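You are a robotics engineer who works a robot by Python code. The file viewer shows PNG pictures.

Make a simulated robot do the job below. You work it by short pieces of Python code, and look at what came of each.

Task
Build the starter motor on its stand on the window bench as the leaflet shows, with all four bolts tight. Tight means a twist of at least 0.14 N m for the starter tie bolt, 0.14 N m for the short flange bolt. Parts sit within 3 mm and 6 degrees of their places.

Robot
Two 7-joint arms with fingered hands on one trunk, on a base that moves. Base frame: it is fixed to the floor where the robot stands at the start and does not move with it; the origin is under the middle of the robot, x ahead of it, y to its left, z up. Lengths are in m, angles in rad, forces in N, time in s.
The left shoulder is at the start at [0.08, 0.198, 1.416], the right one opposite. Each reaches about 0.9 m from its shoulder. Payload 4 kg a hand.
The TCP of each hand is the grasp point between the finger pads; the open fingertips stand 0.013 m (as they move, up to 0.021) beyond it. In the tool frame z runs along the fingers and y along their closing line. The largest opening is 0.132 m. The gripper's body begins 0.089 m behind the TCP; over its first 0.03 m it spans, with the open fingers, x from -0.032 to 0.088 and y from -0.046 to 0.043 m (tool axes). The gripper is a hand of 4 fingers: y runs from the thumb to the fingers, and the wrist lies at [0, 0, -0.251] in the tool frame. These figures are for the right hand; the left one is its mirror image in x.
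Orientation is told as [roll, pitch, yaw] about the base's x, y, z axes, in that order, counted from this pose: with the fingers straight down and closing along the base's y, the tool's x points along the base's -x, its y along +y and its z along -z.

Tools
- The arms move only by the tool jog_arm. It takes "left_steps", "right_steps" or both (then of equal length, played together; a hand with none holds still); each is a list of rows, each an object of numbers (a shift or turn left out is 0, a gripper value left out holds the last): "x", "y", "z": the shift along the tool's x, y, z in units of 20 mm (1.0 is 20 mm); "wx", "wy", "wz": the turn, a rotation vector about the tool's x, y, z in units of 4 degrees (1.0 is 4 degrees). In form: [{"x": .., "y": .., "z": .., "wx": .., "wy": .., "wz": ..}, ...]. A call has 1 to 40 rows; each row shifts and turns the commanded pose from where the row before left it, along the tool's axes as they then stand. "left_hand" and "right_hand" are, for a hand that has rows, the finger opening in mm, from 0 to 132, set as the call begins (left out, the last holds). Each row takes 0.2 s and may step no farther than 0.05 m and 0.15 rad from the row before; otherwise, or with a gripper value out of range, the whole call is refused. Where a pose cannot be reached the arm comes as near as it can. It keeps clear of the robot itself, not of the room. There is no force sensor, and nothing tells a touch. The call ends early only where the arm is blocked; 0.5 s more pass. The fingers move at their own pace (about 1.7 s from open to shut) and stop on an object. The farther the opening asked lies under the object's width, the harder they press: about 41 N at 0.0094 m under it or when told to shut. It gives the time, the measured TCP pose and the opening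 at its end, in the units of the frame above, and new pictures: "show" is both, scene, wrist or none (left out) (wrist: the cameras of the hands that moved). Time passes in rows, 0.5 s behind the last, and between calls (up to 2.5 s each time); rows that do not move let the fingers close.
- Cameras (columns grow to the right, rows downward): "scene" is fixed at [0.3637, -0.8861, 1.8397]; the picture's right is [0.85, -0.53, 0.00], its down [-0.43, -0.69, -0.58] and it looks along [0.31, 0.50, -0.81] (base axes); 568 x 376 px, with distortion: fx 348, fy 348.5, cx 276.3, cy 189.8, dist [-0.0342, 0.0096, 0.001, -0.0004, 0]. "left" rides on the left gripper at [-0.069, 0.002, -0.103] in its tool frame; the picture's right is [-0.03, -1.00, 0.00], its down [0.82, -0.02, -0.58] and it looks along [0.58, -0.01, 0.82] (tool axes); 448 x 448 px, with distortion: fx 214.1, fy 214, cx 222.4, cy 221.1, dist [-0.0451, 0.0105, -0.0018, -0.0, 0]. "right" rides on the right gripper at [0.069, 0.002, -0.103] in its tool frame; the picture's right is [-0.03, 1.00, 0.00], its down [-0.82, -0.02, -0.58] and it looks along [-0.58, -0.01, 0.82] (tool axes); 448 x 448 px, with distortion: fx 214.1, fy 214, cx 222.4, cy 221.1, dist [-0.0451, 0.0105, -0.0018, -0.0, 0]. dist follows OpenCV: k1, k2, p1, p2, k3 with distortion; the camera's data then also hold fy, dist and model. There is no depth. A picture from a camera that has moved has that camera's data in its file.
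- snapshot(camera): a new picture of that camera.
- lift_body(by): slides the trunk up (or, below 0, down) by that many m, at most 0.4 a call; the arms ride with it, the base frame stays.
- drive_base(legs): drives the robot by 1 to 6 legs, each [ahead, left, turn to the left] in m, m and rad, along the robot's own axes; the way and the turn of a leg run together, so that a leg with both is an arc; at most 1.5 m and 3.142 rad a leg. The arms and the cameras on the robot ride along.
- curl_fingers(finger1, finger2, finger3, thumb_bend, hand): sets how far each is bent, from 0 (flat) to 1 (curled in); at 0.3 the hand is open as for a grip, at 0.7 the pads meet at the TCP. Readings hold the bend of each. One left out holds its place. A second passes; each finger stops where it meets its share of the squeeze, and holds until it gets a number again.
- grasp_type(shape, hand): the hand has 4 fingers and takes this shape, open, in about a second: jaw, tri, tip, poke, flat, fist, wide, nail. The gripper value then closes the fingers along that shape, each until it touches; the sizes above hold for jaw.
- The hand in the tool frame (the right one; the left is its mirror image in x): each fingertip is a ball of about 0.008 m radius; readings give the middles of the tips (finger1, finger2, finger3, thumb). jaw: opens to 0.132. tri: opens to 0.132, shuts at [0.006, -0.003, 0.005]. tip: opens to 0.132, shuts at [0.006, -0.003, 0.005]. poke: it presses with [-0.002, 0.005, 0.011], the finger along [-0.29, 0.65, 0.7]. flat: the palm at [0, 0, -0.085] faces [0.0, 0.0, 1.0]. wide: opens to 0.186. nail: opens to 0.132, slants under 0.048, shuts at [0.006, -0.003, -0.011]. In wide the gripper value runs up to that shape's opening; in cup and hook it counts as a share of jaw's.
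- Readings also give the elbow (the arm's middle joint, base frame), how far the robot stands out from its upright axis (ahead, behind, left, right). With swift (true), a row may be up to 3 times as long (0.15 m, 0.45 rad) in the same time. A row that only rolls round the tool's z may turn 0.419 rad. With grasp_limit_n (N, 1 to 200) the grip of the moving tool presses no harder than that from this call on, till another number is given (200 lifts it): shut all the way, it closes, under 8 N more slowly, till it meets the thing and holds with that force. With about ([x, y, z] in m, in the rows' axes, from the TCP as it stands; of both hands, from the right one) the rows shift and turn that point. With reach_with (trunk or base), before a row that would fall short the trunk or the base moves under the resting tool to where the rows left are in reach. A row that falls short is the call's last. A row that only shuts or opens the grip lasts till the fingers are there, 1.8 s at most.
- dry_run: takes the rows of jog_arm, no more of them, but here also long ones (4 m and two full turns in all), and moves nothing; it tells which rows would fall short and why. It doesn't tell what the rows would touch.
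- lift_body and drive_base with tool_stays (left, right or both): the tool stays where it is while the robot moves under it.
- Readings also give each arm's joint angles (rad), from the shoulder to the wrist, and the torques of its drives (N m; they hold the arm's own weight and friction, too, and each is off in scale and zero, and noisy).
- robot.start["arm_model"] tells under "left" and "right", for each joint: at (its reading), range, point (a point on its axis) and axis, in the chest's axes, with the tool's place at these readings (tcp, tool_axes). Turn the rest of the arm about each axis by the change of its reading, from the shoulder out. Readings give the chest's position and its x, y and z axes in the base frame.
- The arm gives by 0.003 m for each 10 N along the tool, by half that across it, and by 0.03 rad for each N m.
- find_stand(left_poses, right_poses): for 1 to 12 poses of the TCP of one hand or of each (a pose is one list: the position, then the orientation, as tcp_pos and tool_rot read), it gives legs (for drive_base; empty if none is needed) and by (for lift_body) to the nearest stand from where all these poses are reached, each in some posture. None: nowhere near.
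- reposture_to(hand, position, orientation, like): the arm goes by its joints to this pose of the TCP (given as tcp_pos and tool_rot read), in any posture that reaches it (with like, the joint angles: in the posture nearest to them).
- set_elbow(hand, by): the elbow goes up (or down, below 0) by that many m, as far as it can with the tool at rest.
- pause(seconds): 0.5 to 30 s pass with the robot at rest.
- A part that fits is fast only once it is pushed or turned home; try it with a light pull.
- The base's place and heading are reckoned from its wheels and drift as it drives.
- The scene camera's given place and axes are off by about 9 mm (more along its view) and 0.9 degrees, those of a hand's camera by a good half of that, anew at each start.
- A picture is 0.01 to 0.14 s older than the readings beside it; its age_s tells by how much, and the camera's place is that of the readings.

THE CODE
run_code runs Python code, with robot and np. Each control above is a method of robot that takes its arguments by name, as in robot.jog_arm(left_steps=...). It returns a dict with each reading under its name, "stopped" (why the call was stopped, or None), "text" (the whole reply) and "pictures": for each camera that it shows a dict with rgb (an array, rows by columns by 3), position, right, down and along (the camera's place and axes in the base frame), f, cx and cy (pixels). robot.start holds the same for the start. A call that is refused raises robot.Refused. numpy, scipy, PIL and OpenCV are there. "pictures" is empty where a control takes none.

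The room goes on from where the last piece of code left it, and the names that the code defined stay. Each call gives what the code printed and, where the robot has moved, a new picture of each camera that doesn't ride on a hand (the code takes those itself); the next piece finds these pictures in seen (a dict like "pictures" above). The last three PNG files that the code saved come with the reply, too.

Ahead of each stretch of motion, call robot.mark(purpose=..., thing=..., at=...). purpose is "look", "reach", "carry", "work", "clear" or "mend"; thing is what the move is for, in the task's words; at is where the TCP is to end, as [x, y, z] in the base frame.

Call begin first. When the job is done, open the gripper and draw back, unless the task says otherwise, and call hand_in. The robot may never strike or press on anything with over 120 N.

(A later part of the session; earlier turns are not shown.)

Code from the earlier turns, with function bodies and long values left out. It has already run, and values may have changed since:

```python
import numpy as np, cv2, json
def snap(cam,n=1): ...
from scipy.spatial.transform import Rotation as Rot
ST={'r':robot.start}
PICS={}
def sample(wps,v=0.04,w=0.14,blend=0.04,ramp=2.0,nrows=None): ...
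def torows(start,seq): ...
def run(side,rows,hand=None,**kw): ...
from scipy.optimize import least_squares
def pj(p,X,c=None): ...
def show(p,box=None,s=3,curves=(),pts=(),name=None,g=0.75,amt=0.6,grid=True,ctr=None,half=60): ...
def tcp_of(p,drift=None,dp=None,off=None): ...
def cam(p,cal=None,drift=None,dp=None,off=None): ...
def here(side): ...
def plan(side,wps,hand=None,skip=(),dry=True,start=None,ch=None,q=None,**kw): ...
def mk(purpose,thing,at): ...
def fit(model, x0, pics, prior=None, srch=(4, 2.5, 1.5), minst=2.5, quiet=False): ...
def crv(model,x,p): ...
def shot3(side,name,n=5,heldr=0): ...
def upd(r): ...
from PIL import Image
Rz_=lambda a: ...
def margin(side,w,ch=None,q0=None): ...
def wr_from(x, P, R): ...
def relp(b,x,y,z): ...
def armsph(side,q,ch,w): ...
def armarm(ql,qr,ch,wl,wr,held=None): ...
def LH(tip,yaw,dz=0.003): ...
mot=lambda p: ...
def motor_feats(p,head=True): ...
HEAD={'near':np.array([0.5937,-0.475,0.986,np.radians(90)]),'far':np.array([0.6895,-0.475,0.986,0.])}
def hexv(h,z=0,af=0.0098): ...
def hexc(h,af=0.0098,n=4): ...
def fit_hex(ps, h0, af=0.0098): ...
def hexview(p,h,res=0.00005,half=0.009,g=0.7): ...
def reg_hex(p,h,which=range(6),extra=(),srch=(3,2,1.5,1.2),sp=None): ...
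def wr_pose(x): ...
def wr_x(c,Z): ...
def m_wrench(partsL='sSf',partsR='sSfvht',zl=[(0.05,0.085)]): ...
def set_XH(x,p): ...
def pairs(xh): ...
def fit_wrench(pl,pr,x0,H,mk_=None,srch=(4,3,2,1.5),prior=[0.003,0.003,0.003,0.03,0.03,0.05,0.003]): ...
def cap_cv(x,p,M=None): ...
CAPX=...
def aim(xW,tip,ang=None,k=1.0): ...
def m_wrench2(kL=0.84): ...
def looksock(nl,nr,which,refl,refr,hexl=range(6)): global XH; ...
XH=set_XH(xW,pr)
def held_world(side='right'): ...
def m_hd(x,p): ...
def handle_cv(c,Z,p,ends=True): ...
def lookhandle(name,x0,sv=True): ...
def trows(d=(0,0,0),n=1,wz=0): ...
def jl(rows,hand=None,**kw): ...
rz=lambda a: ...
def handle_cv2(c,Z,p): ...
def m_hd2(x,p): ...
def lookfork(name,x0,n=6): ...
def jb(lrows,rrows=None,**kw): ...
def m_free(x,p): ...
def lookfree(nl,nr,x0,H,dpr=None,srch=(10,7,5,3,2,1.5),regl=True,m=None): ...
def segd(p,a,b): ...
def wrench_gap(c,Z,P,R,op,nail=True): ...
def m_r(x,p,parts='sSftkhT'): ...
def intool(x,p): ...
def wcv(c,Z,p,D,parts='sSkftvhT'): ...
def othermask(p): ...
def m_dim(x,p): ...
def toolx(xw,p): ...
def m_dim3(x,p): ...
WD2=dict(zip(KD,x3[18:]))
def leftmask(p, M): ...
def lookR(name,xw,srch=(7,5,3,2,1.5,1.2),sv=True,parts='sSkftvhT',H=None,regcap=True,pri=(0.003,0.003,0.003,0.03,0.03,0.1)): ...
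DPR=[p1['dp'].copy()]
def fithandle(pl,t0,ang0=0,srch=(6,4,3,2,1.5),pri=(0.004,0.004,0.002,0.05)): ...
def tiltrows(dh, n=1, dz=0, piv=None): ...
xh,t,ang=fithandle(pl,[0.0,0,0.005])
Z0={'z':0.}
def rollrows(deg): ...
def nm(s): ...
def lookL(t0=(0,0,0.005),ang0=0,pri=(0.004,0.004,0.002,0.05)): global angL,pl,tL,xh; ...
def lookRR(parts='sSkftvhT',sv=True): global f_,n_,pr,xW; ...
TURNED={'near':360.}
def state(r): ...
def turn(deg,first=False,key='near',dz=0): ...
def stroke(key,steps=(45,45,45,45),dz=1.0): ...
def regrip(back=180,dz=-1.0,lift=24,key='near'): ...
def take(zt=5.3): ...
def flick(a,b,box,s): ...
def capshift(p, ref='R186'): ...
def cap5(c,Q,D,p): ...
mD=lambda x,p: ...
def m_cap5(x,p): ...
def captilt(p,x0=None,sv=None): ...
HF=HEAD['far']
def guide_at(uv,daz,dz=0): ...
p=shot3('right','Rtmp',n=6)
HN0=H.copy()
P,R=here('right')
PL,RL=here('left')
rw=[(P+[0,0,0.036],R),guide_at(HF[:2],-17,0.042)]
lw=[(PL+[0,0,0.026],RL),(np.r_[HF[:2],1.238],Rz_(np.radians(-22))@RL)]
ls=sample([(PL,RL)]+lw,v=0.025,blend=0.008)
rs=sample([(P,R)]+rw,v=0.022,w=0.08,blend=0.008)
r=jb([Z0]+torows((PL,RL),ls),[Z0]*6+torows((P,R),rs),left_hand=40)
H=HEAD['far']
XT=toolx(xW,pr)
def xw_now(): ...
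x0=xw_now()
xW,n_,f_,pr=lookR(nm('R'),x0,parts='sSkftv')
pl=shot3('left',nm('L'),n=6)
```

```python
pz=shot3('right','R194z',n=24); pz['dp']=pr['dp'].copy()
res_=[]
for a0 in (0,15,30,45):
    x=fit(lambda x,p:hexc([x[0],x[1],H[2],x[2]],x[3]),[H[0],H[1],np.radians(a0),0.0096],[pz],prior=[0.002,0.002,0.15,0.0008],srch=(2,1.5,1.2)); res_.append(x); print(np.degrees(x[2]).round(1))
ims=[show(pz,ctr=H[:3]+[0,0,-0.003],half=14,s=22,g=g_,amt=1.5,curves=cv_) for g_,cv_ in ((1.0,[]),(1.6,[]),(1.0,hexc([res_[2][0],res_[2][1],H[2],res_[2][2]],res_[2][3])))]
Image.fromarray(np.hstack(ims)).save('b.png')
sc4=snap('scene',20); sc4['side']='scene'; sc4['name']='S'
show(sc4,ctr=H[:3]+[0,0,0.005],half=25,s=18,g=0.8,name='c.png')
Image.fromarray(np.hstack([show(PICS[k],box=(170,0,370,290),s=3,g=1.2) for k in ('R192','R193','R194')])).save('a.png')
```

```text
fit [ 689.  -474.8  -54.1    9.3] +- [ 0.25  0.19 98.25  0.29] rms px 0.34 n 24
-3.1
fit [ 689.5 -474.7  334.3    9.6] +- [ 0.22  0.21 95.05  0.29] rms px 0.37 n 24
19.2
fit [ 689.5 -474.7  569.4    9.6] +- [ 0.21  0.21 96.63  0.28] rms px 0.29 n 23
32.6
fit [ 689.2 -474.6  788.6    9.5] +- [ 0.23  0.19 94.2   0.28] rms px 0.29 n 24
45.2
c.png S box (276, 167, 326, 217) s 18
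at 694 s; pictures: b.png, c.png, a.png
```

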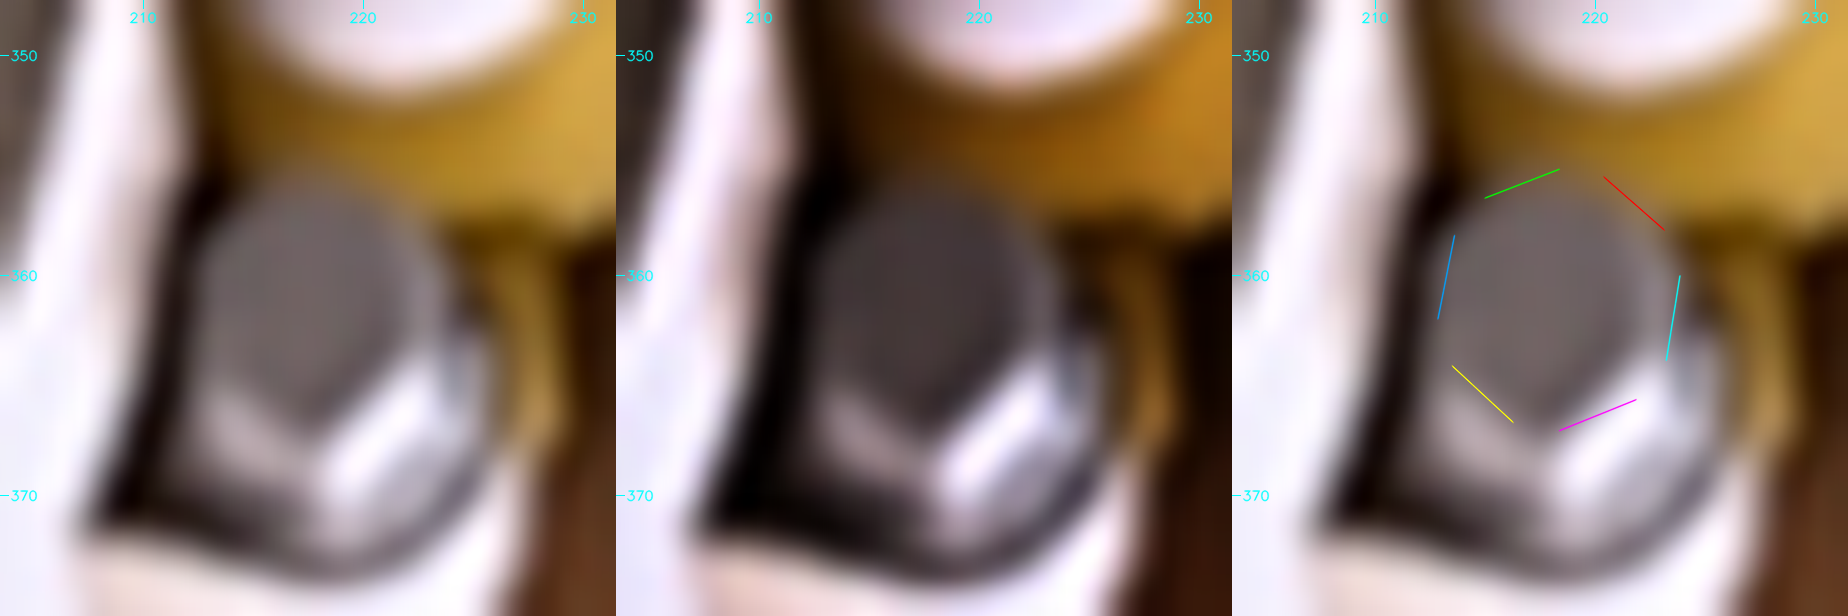

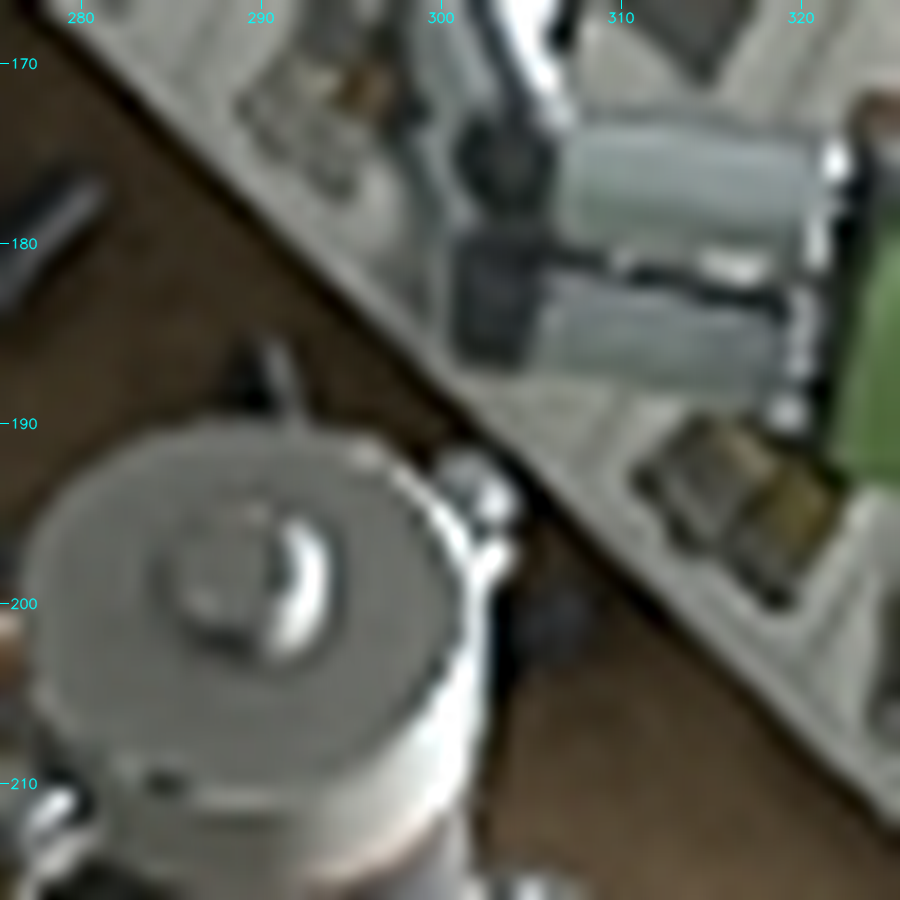

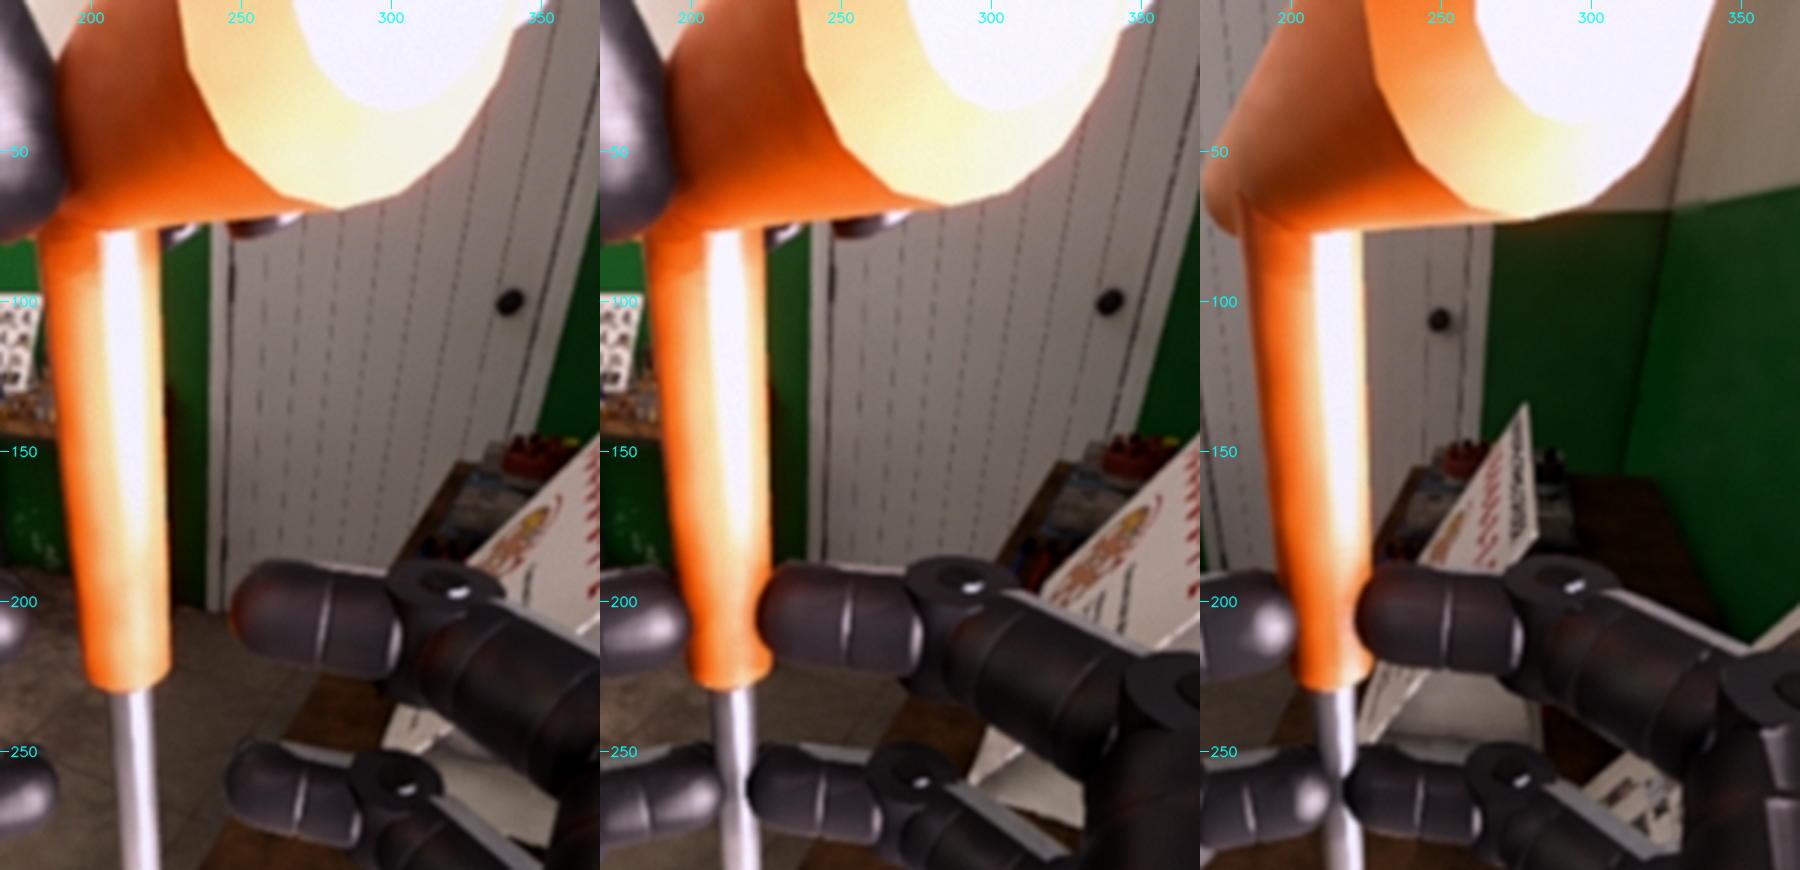

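```python
def onplane(p,uv,z):
    o=cam(p)[0]; so=least_squares(lambda x:pj(p,np.r_[x,z])[0]-uv,H[:2],x_scale=0.001); return so.x
cc=onplane(pz,np.array([217.7,361.1]),H[2]); print(cc)
print([round(np.degrees(np.arctan2(*(onplane(pz,np.array(k),H[2])-cc)[::-1]))%60,1) for k in ((217.7,367.3),(222.4,363.5),(213.0,364.6),(222.3,357.8))])
xh,tL,angL=fithandle(pl,[0.001,0.0,0.033])
HEAD['far']=np.array([0.6893,-0.4747,0.986,np.radians(43)]); H=HEAD['far']
def aimR(dz,ang=None,lean=True,bias=(1.3,0.5)):
    # right pose (in 'here' coordinates) that puts the socket over H
    c,Z=wr_pose(xW); P,R=tcp_of(pr); Ph,Rh=here('right')
    da=0 if ang is None else np.radians(ang)-xW[5]; Q=Rz_(da); f=Q@R[:,2]; f[2]=0; f/=np.linalg.norm(f); y=np.array([f[1],-f[0],0])
    if lean:
        up_=np.array([0,0,1.])-np.radians(1.35)*f; up_/=np.linalg.norm(up_); Q=Rot.from_rotvec(np.cross(Q@Z[:,2],up_)).as_matrix()@Q
    tip=H[:3]+f*bias[0]*1e-3+y*bias[1]*1e-3+[0,0,dz]
    return (tip+Q@(P-c)+(Ph-P),Q@Rh)
xW[5]=xh[3]
w=aimR(0.0008,103); P,R=here('right'); PL,RL=here('left'); print((w[0]-P)*1000,np.degrees(Rot.from_matrix(w[1]@R.T).as_rotvec()))
wl=(np.r_[H[:2],xh[2]+(w[0][2]-P[2])+0.008],Rz_(np.radians(103)-xh[3]-np.radians(angL))@RL); print(wl[0],PL)
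plan('right',[w],hand=8); plan('left',[wl],hand=30)
```

```text
[ 0.6889 -0.4749]
[np.float64(43.7), np.float64(46.9), np.float64(47.5), np.float64(46.5)]
L262 handle in tool [ 1.6  2.5 33.3] turn 0.8 world [ 0.6919 -0.4743  1.2043] 117.3 tips y [ 26.5  28.5 -26.8 -27.3] z [5.2 6.  4.3 5. ]
[ -0.569   -1.0698 -27.5668] [ -0.2779   0.582  -14.3167]
[ 0.6893 -0.4747  1.1848] [ 0.6903 -0.4767  1.2376]
right 4 rows; every row is in reach | close: {} of 4 | ik 0.0 [ 0.19 -0.13  1.12  0.47  2.08 -1.56  0.35]
left 4 rows; every row is in reach | close: {} of 6 | ik 0.0001 [-0.45  0.95  0.73  0.27  2.11  2.56  2.36]
at 694 s; pictures: scene
```

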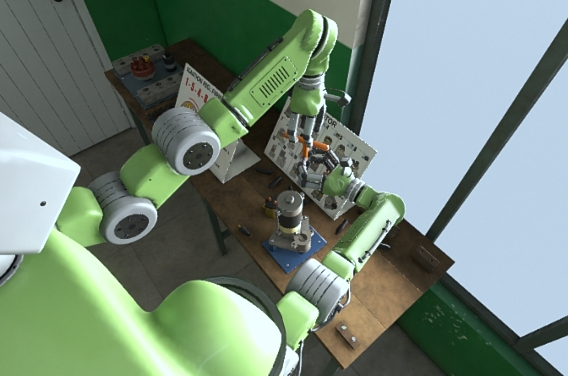

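```python
HEAD['far'][3]=np.radians(46); H=HEAD['far']
w=aimR(0.003,106); wl=(np.r_[H[:2],xh[2]+(w[0][2]-P[2])+0.008],Rz_(np.radians(106)-xh[3]-np.radians(angL))@RL)
mk('carry','wrench',w[0])
r=jb(torows((PL,RL),sample([(PL,RL),wl],nrows=5)),torows((P,R),sample([(P,R),w],nrows=5)),left_hand=30,right_hand=0,grasp_limit_n=7); print(r['right_fingertips'])
XT=toolx(xW,pr); DPR[0]=pr['dp'].copy()
xW,n_,f_,pr=lookR(nm('R'),xw_now(),parts='sSkftv')
show(pr,ctr=H[:3]+[0,0,0.008],half=35,s=13,g=0.9,curves=hexc(H,0.0096)+crv(cap_cv,CAPX,pr),name='b.png'); print(pr['dp'])
lookL((0,0,0.008)); show(pl,s=2,curves=crv(m_hd,xh,pl),name='c.png')
```

```text
[[0.0187, 0.0111, -0.011], [-0.0176, 0.0075, -0.0108], [-0.0175, -0.0097, -0.0118], [0.0186, -0.0134, -0.011]]
R195 tip-head [-1.9  5.1  4.3] lean [ 0.2 -2.9] angle 106.1 near [  0.2 -10.7] far [ 0.3 -9.4] tcp at 116.7
b.png R195 box (189, 306, 259, 376) s 13
[-0.0028  0.0038  0.0001 -0.     -0.     -0.    ]
L263 handle in tool [ 0.8 -1.7  6.8] turn 0.5 world [ 0.6869 -0.4736  1.1791] 105.8 tips y [ 23.6  22.8 -22.6 -23.8] z [5.3 5.  5.2 5.1]
c.png L263 box (0, 0, 448, 448) s 2
at 695 s; pictures: scene, a.png, b.png, c.png
```

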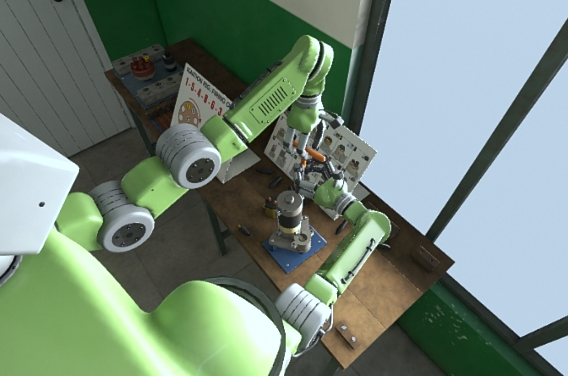

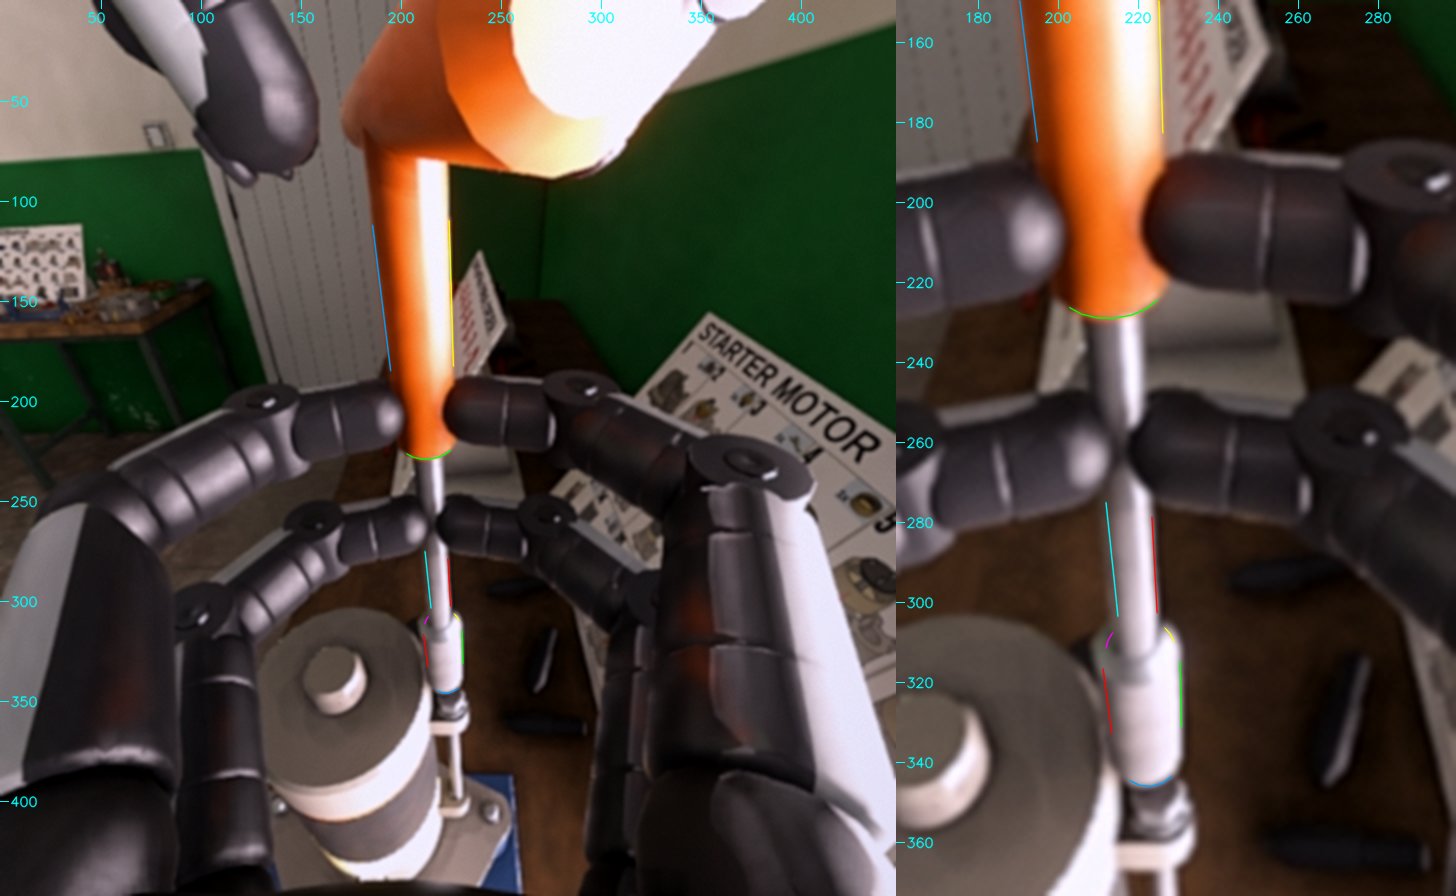

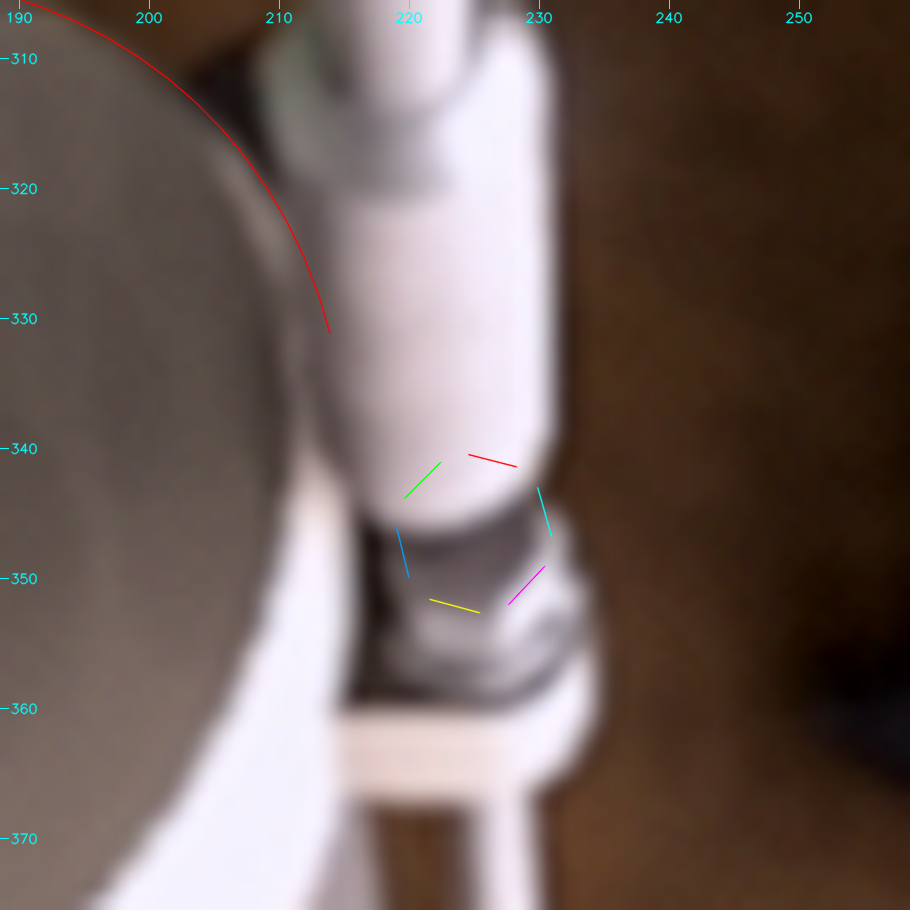

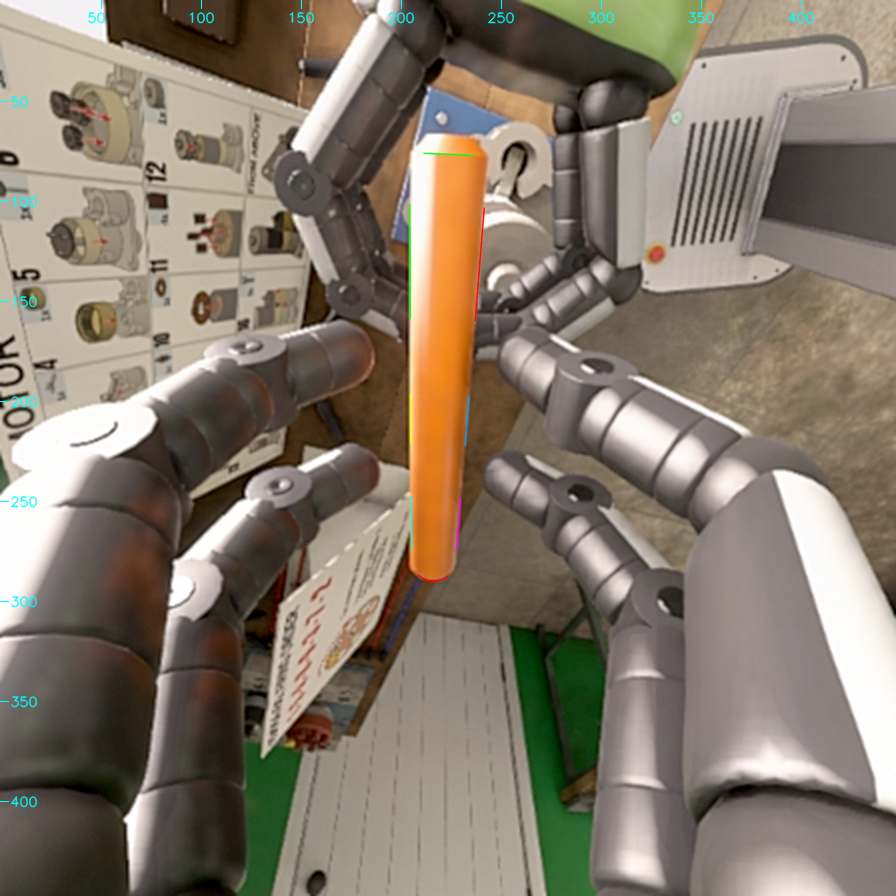

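```python
xh,tL,angL=fithandle(pl,[-0.002,-0.0017,0.007])
r=jl([Z0],hand=13.0,grasp_limit_n=12); state(r)
PN,RNr=tcp_of(PICS['R186']); relN=PN-HN0[:3]; azN=np.arctan2(RNr[1,2],RNr[0,2]); print(relN,np.degrees(azN),RNr.round(3))
def guide_pose(Hh,az,adv=0.0008,dz=0.0):
    Q=Rz_(np.radians(az)-azN); f=np.array([np.cos(np.radians(az)),np.sin(np.radians(az)),0]); Ph,Rh=here('right'); Pp,Rp=tcp_of(pr)
    return (Hh[:3]+Q@relN+f*adv+[0,0,dz]+(Ph-Pp),Q@RNr)
P,R=here('right'); az=np.degrees(np.arctan2(R[1,2],R[0,2])); w=guide_pose(H,az); print(az,(R.T@(w[0]-P)*1000).round(1),np.degrees(Rot.from_matrix(R.T@w[1]).as_rotvec()))
r=run('right',[Z0]+torows((P,R),sample([(P,R),w],nrows=3)),30)
x0=xW.copy(); xW,n_,f_,pr=lookR(nm('R'),x0,parts='sSkftv')
show(pr,ctr=H[:3]+[0,0,0.008],half=35,s=13,g=0.9,curves=hexc(H,0.0096)+crv(cap_cv,CAPX,pr),name='b.png'); print(pr['dp'])
lookL((-0.002,0,0.006)); show(pl,s=2,curves=crv(m_hd,xh,pl),name='c.png')
```

```text
L263 handle in tool [-2.6 -1.7  4.4] turn 0.7 world [ 0.6879 -0.4768  1.1815] 105.6 tips y [ 23.6  22.8 -22.6 -23.8] z [5.3 5.  5.2 5.1]
   tau7 0.09 j7 2.384 finger twist -0.2 tips y [ 11.8  11.7 -13.8 -13.7] z [3.7 3.3 3.2 3.8]
[-0.0045  0.01    0.104 ] 120.2967734617094 [[ 0.005  0.863 -0.504]
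 [-0.022  0.504  0.863]
 [ 1.     0.007  0.021]]
91.87401101198955 [-17.1   3.1   2.1] [-0.0003  0.2117 -0.6181]
R196 tip-head [-3.6  6.3  4.3] lean [ 1.  -3.2] angle 106.1 near [ -2.6 -11.6] far [ -3.1 -10.4] tcp at 100.3
b.png R196 box (184, 300, 254, 370) s 13
[-0.0021  0.0032  0.0002 -0.     -0.     -0.    ]
L264 handle in tool [-3.4 -1.   3.5] turn 0.0 world [ 0.6885 -0.4773  1.1833] 106.4 tips y [ 11.8  11.8 -13.8 -13.7] z [3.7 4.4 3.2 3.8]
c.png L264 box (0, 0, 448, 448) s 2
at 699 s; pictures: scene, a.png, b.png, c.png
```

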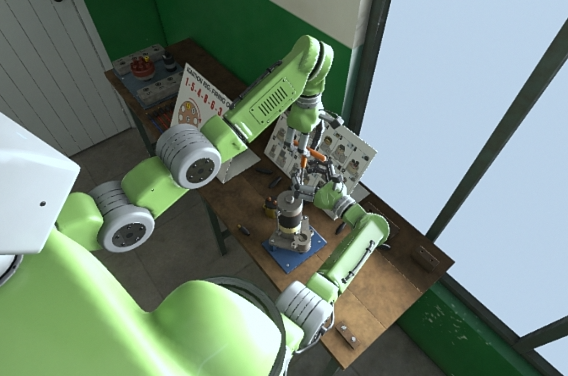

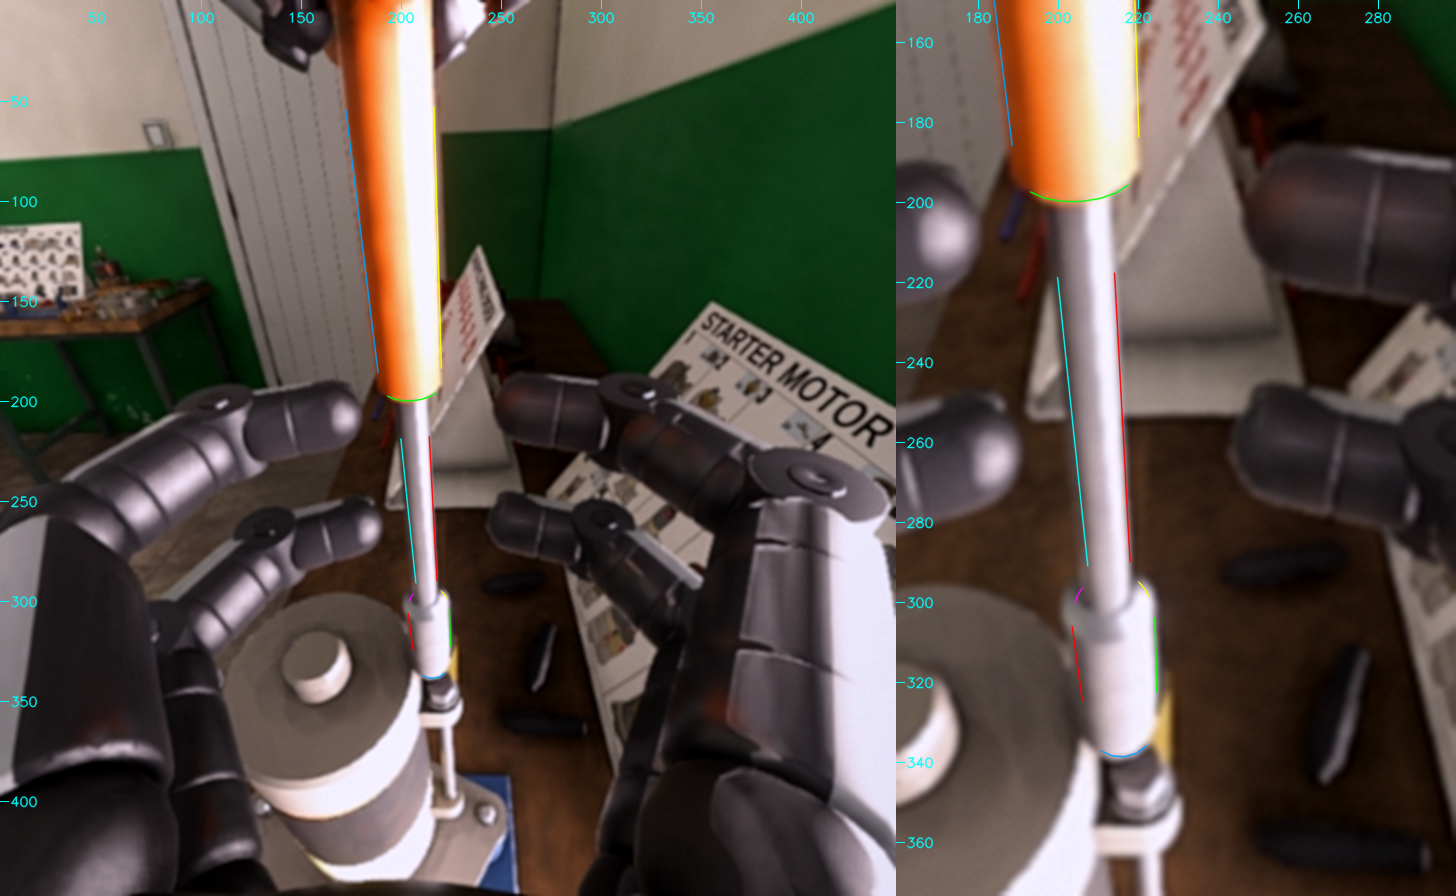

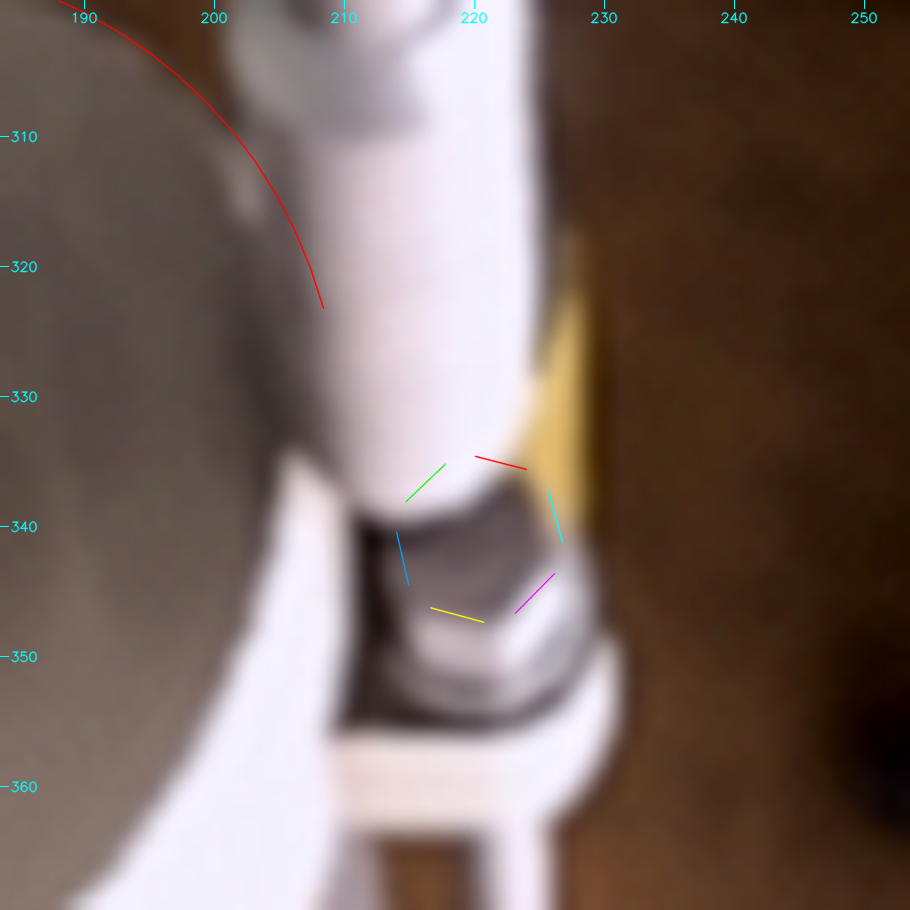

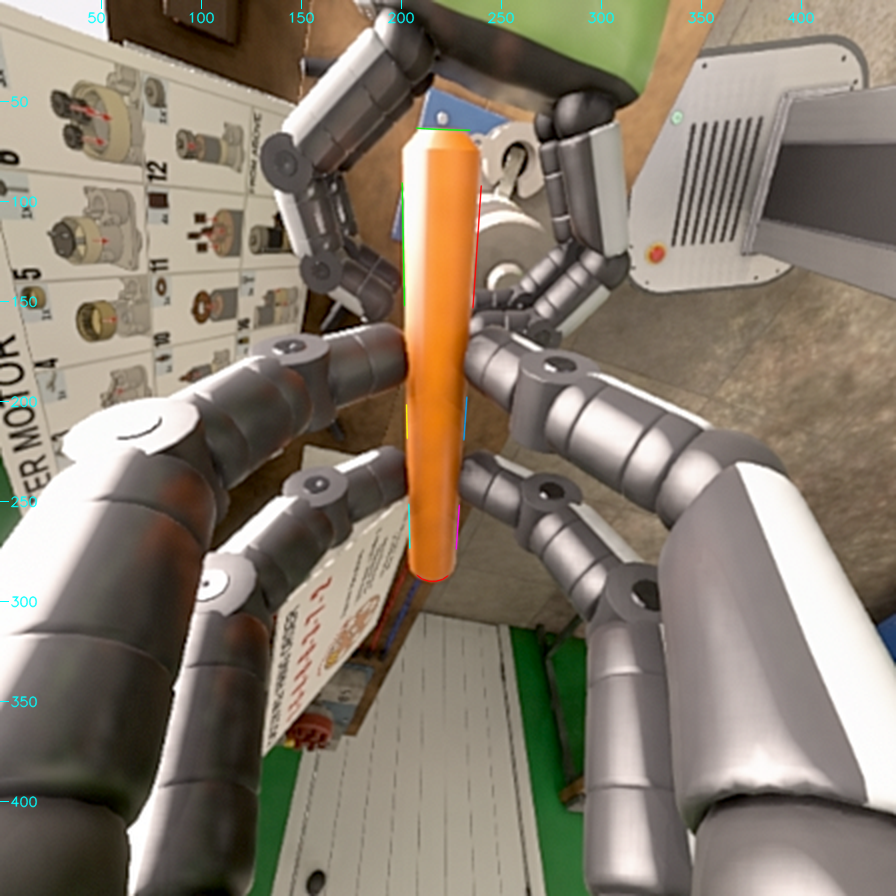

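```python
def lmove(dw,n=1,wz=0):
    P,R=here('left'); return jl(trows(R.T@np.array(dw,float),n,wz))
def looksock2(sv=True):
    global xW,n_,f_,pr
    xW,n_,f_,pr=lookR(nm('R'),xW,parts='sSkftv',sv=False)
    if sv: show(pr,ctr=H[:3]+[0,0,0.008],half=35,s=13,g=0.9,curves=hexc(H,0.0096)+wcv(*wr_pose(xW),pr,WD2,'sS'),name='b.png')
def shiftW(d): xW[:3]+=np.array(d)*1e-3
d=(4.0,-4.6,-2.8); r=lmove(d,2); shiftW(d); looksock2(); lookL((-0.003,0,0.004))
```

```text
R197 tip-head [ 0.9 -1.6  1.6] lean [ 0.8 -2.4] angle 106.1 near [  1.2 -17.6] far [  0.8 -16.9] tcp at 103.0
b.png R197 box (184, 300, 254, 370) s 13
L265 handle in tool [-3.4 -0.9  3.9] turn 0.1 world [ 0.6926 -0.4816  1.1804] 106.2 tips y [ 13.5  12.8 -13.8 -13.7] z [3.2 4.7 3.2 3.8]
at 699 s; pictures: scene, b.png
```

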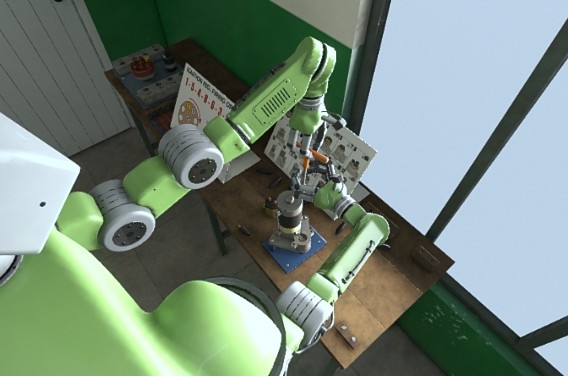

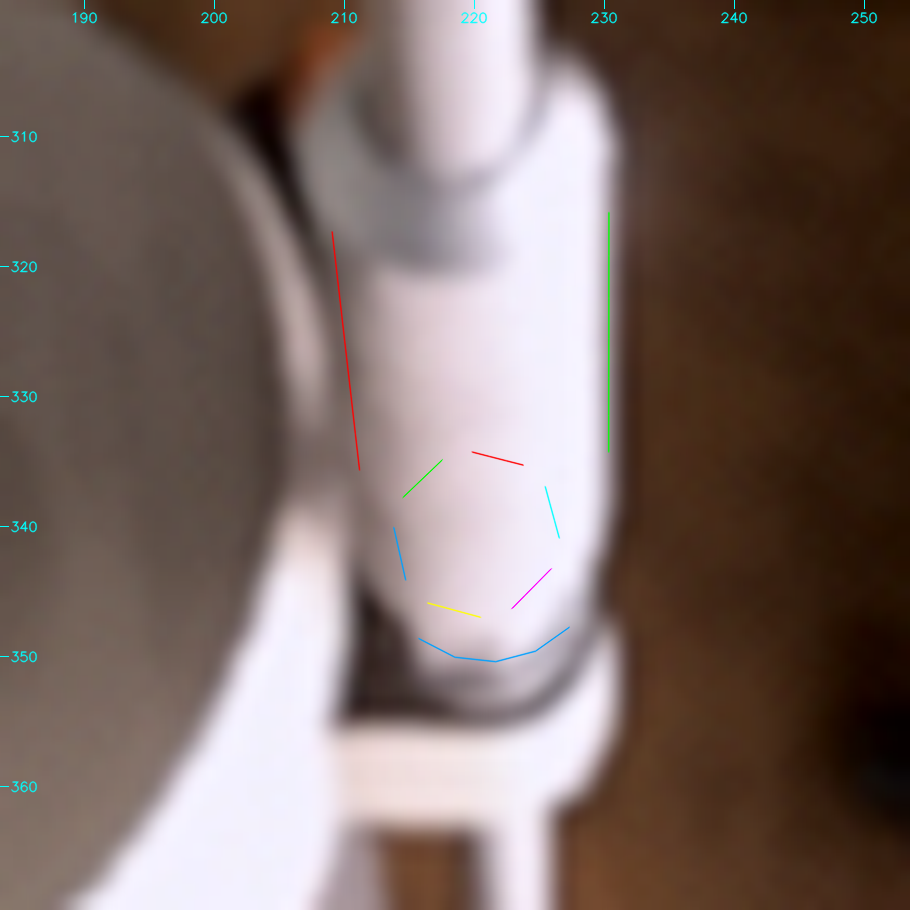

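```python
tq0=np.array(ST['r']['left_joint torques'])
xW[1]+=0.0018; d=(0,0.3,-7.5); r=lmove(d,3); shiftW(d); print(np.array(r['left_joint torques'])-tq0); looksock2(); lookL((-0.003,0,0.004))
```

```text
[ 0.35 -1.   -1.91 -0.97  0.08 -0.22  0.07]
R198 tip-head [ 0.9 -0.4 -2.4] lean [ 0.5 -2.5] angle 106.1 near [  1.1 -16.7] far [  0.9 -15.9] tcp at 107.7
b.png R198 box (185, 300, 255, 370) s 13
L266 handle in tool [-3.3 -0.8  3.2] turn -0.1 world [ 0.6915 -0.4812  1.1753] 106.4 tips y [ 13.3  12.8 -13.8 -13.6] z [5.2 4.4 3.2 5. ]
at 700 s; pictures: scene, b.png
```

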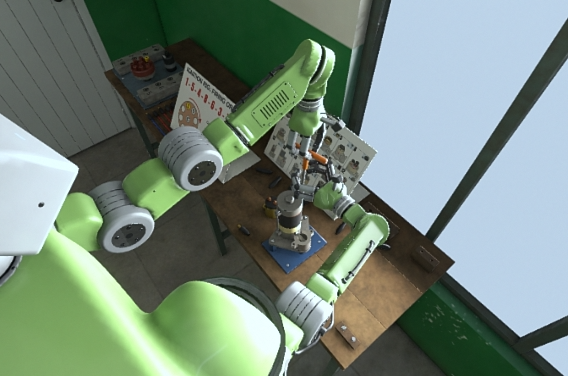

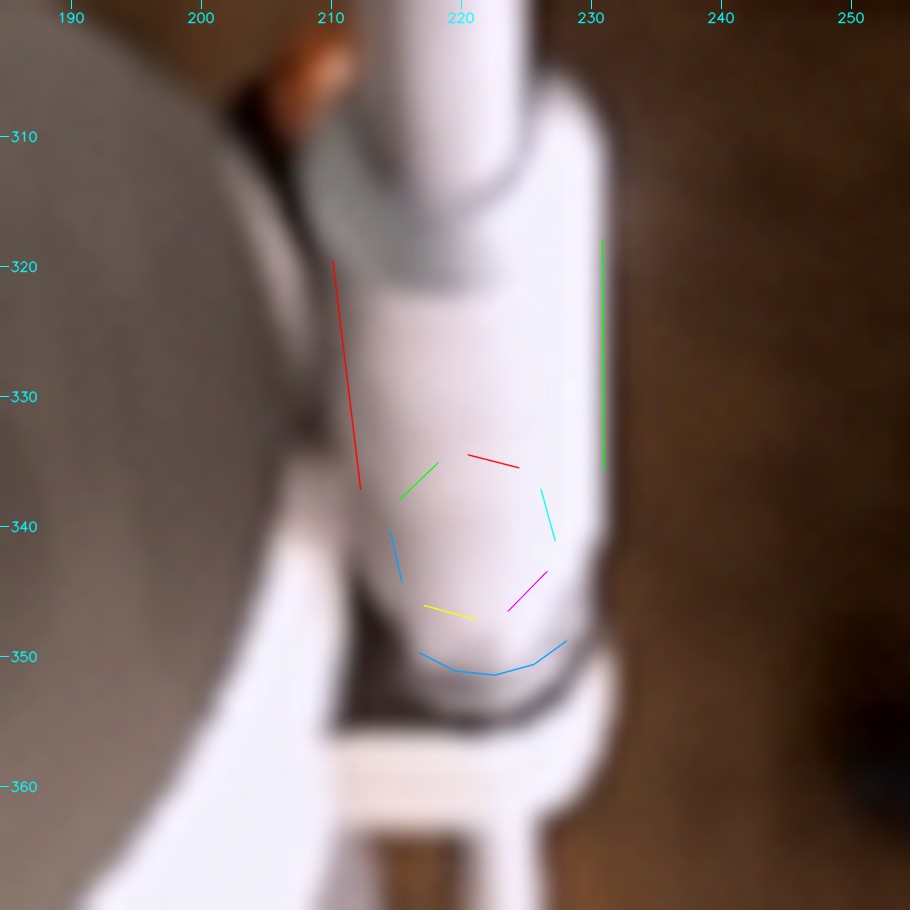

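```python
TURNED['far']=0.
pz0=shot3('right','Rz0',n=12); pz0['dp']=pr['dp']
tq0=np.array(ST['r']['left_joint torques'])
r=jl([rz(6),rz(7),rz(7)]); TURNED['far']+=20; print(np.array(r['left_joint torques'])-tq0); looksock2(False); lookL((-0.003,0,0.004))
pz1=shot3('right','Rz1',n=12); pz1['dp']=pr['dp']
Image.fromarray(np.hstack([show(p,box=(203,325,238,365),s=22,g=1.7,amt=1.2) for p in (pz0,pz1)])).save('b.png')
```

```text
[-0.46 -2.05 -0.33 -0.41 -0.13  0.   -0.13]
R199 tip-head [ 1.5 -0.6 -2.4] lean [ 0.  -2.5] angle 106.1 near [  0.4 -17. ] far [  0.4 -16.3] tcp at 107.2
L267 handle in tool [-3.3 -0.6  3.1] turn -0.0 world [ 0.6902 -0.4806  1.1744] 86.0 tips y [ 11.9  12.1 -13.1 -13.1] z [4.  3.7 3.9 4. ]
at 701 s; pictures: scene, b.png
```

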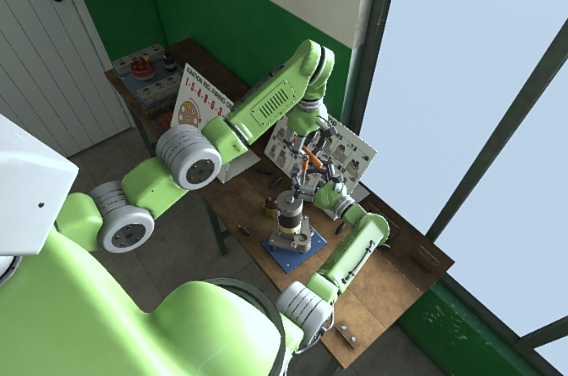

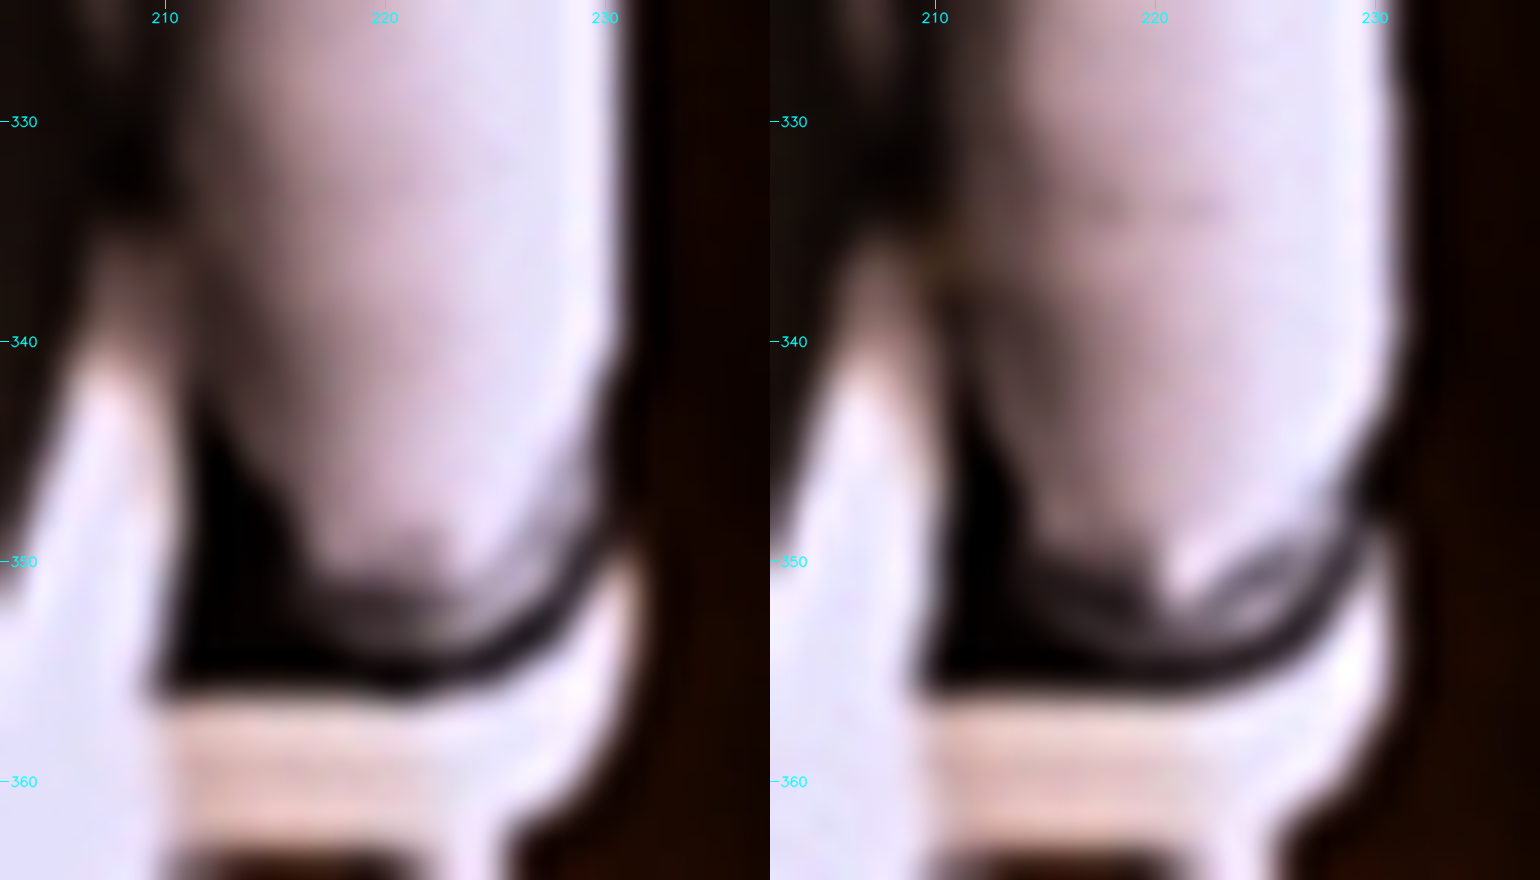

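```python
print('first engagement: hex',np.degrees(HN0[3]), 'handle',np.degrees(wr_x(*wr_from(XH,*tcp_of(PICS['R157'])))[5]))
tq0=np.array(ST['r']['left_joint torques'])
r=lmove((1.0,6.0,0),3,wz=-12); TURNED['far']-=12; print(np.array(r['left_joint torques'])-tq0); xW[4]+=0.03; looksock2(False); lookL((-0.003,0,0.003))
pz2=shot3('right','Rz2',n=12); pz2['dp']=pr['dp']
Image.fromarray(np.hstack([show(p,box=(203,325,238,365),s=22,g=1.7,amt=1.2) for p in (pz1,pz2)])).save('b.png')
```

```text
first engagement: hex 89.0 handle -150.87745505398402
[-0.02  3.84  2.45  0.99 -0.16  0.07  0.  ]
R200 tip-head [ 0.5 -0.2 -4.9] lean [ 0.9 -1. ] angle 106.1 near [  1.2 -13.6] far [  0.7 -13.8] tcp at 109.4
L268 handle in tool [-3.4 -1.   4.6] turn 0.1 world [ 0.6931 -0.4746  1.1712] 98.2 tips y [ 12.6  13.9 -14.7 -14.4] z [4.4 4.9 4.3 5.3]
at 703 s; pictures: scene, b.png
```

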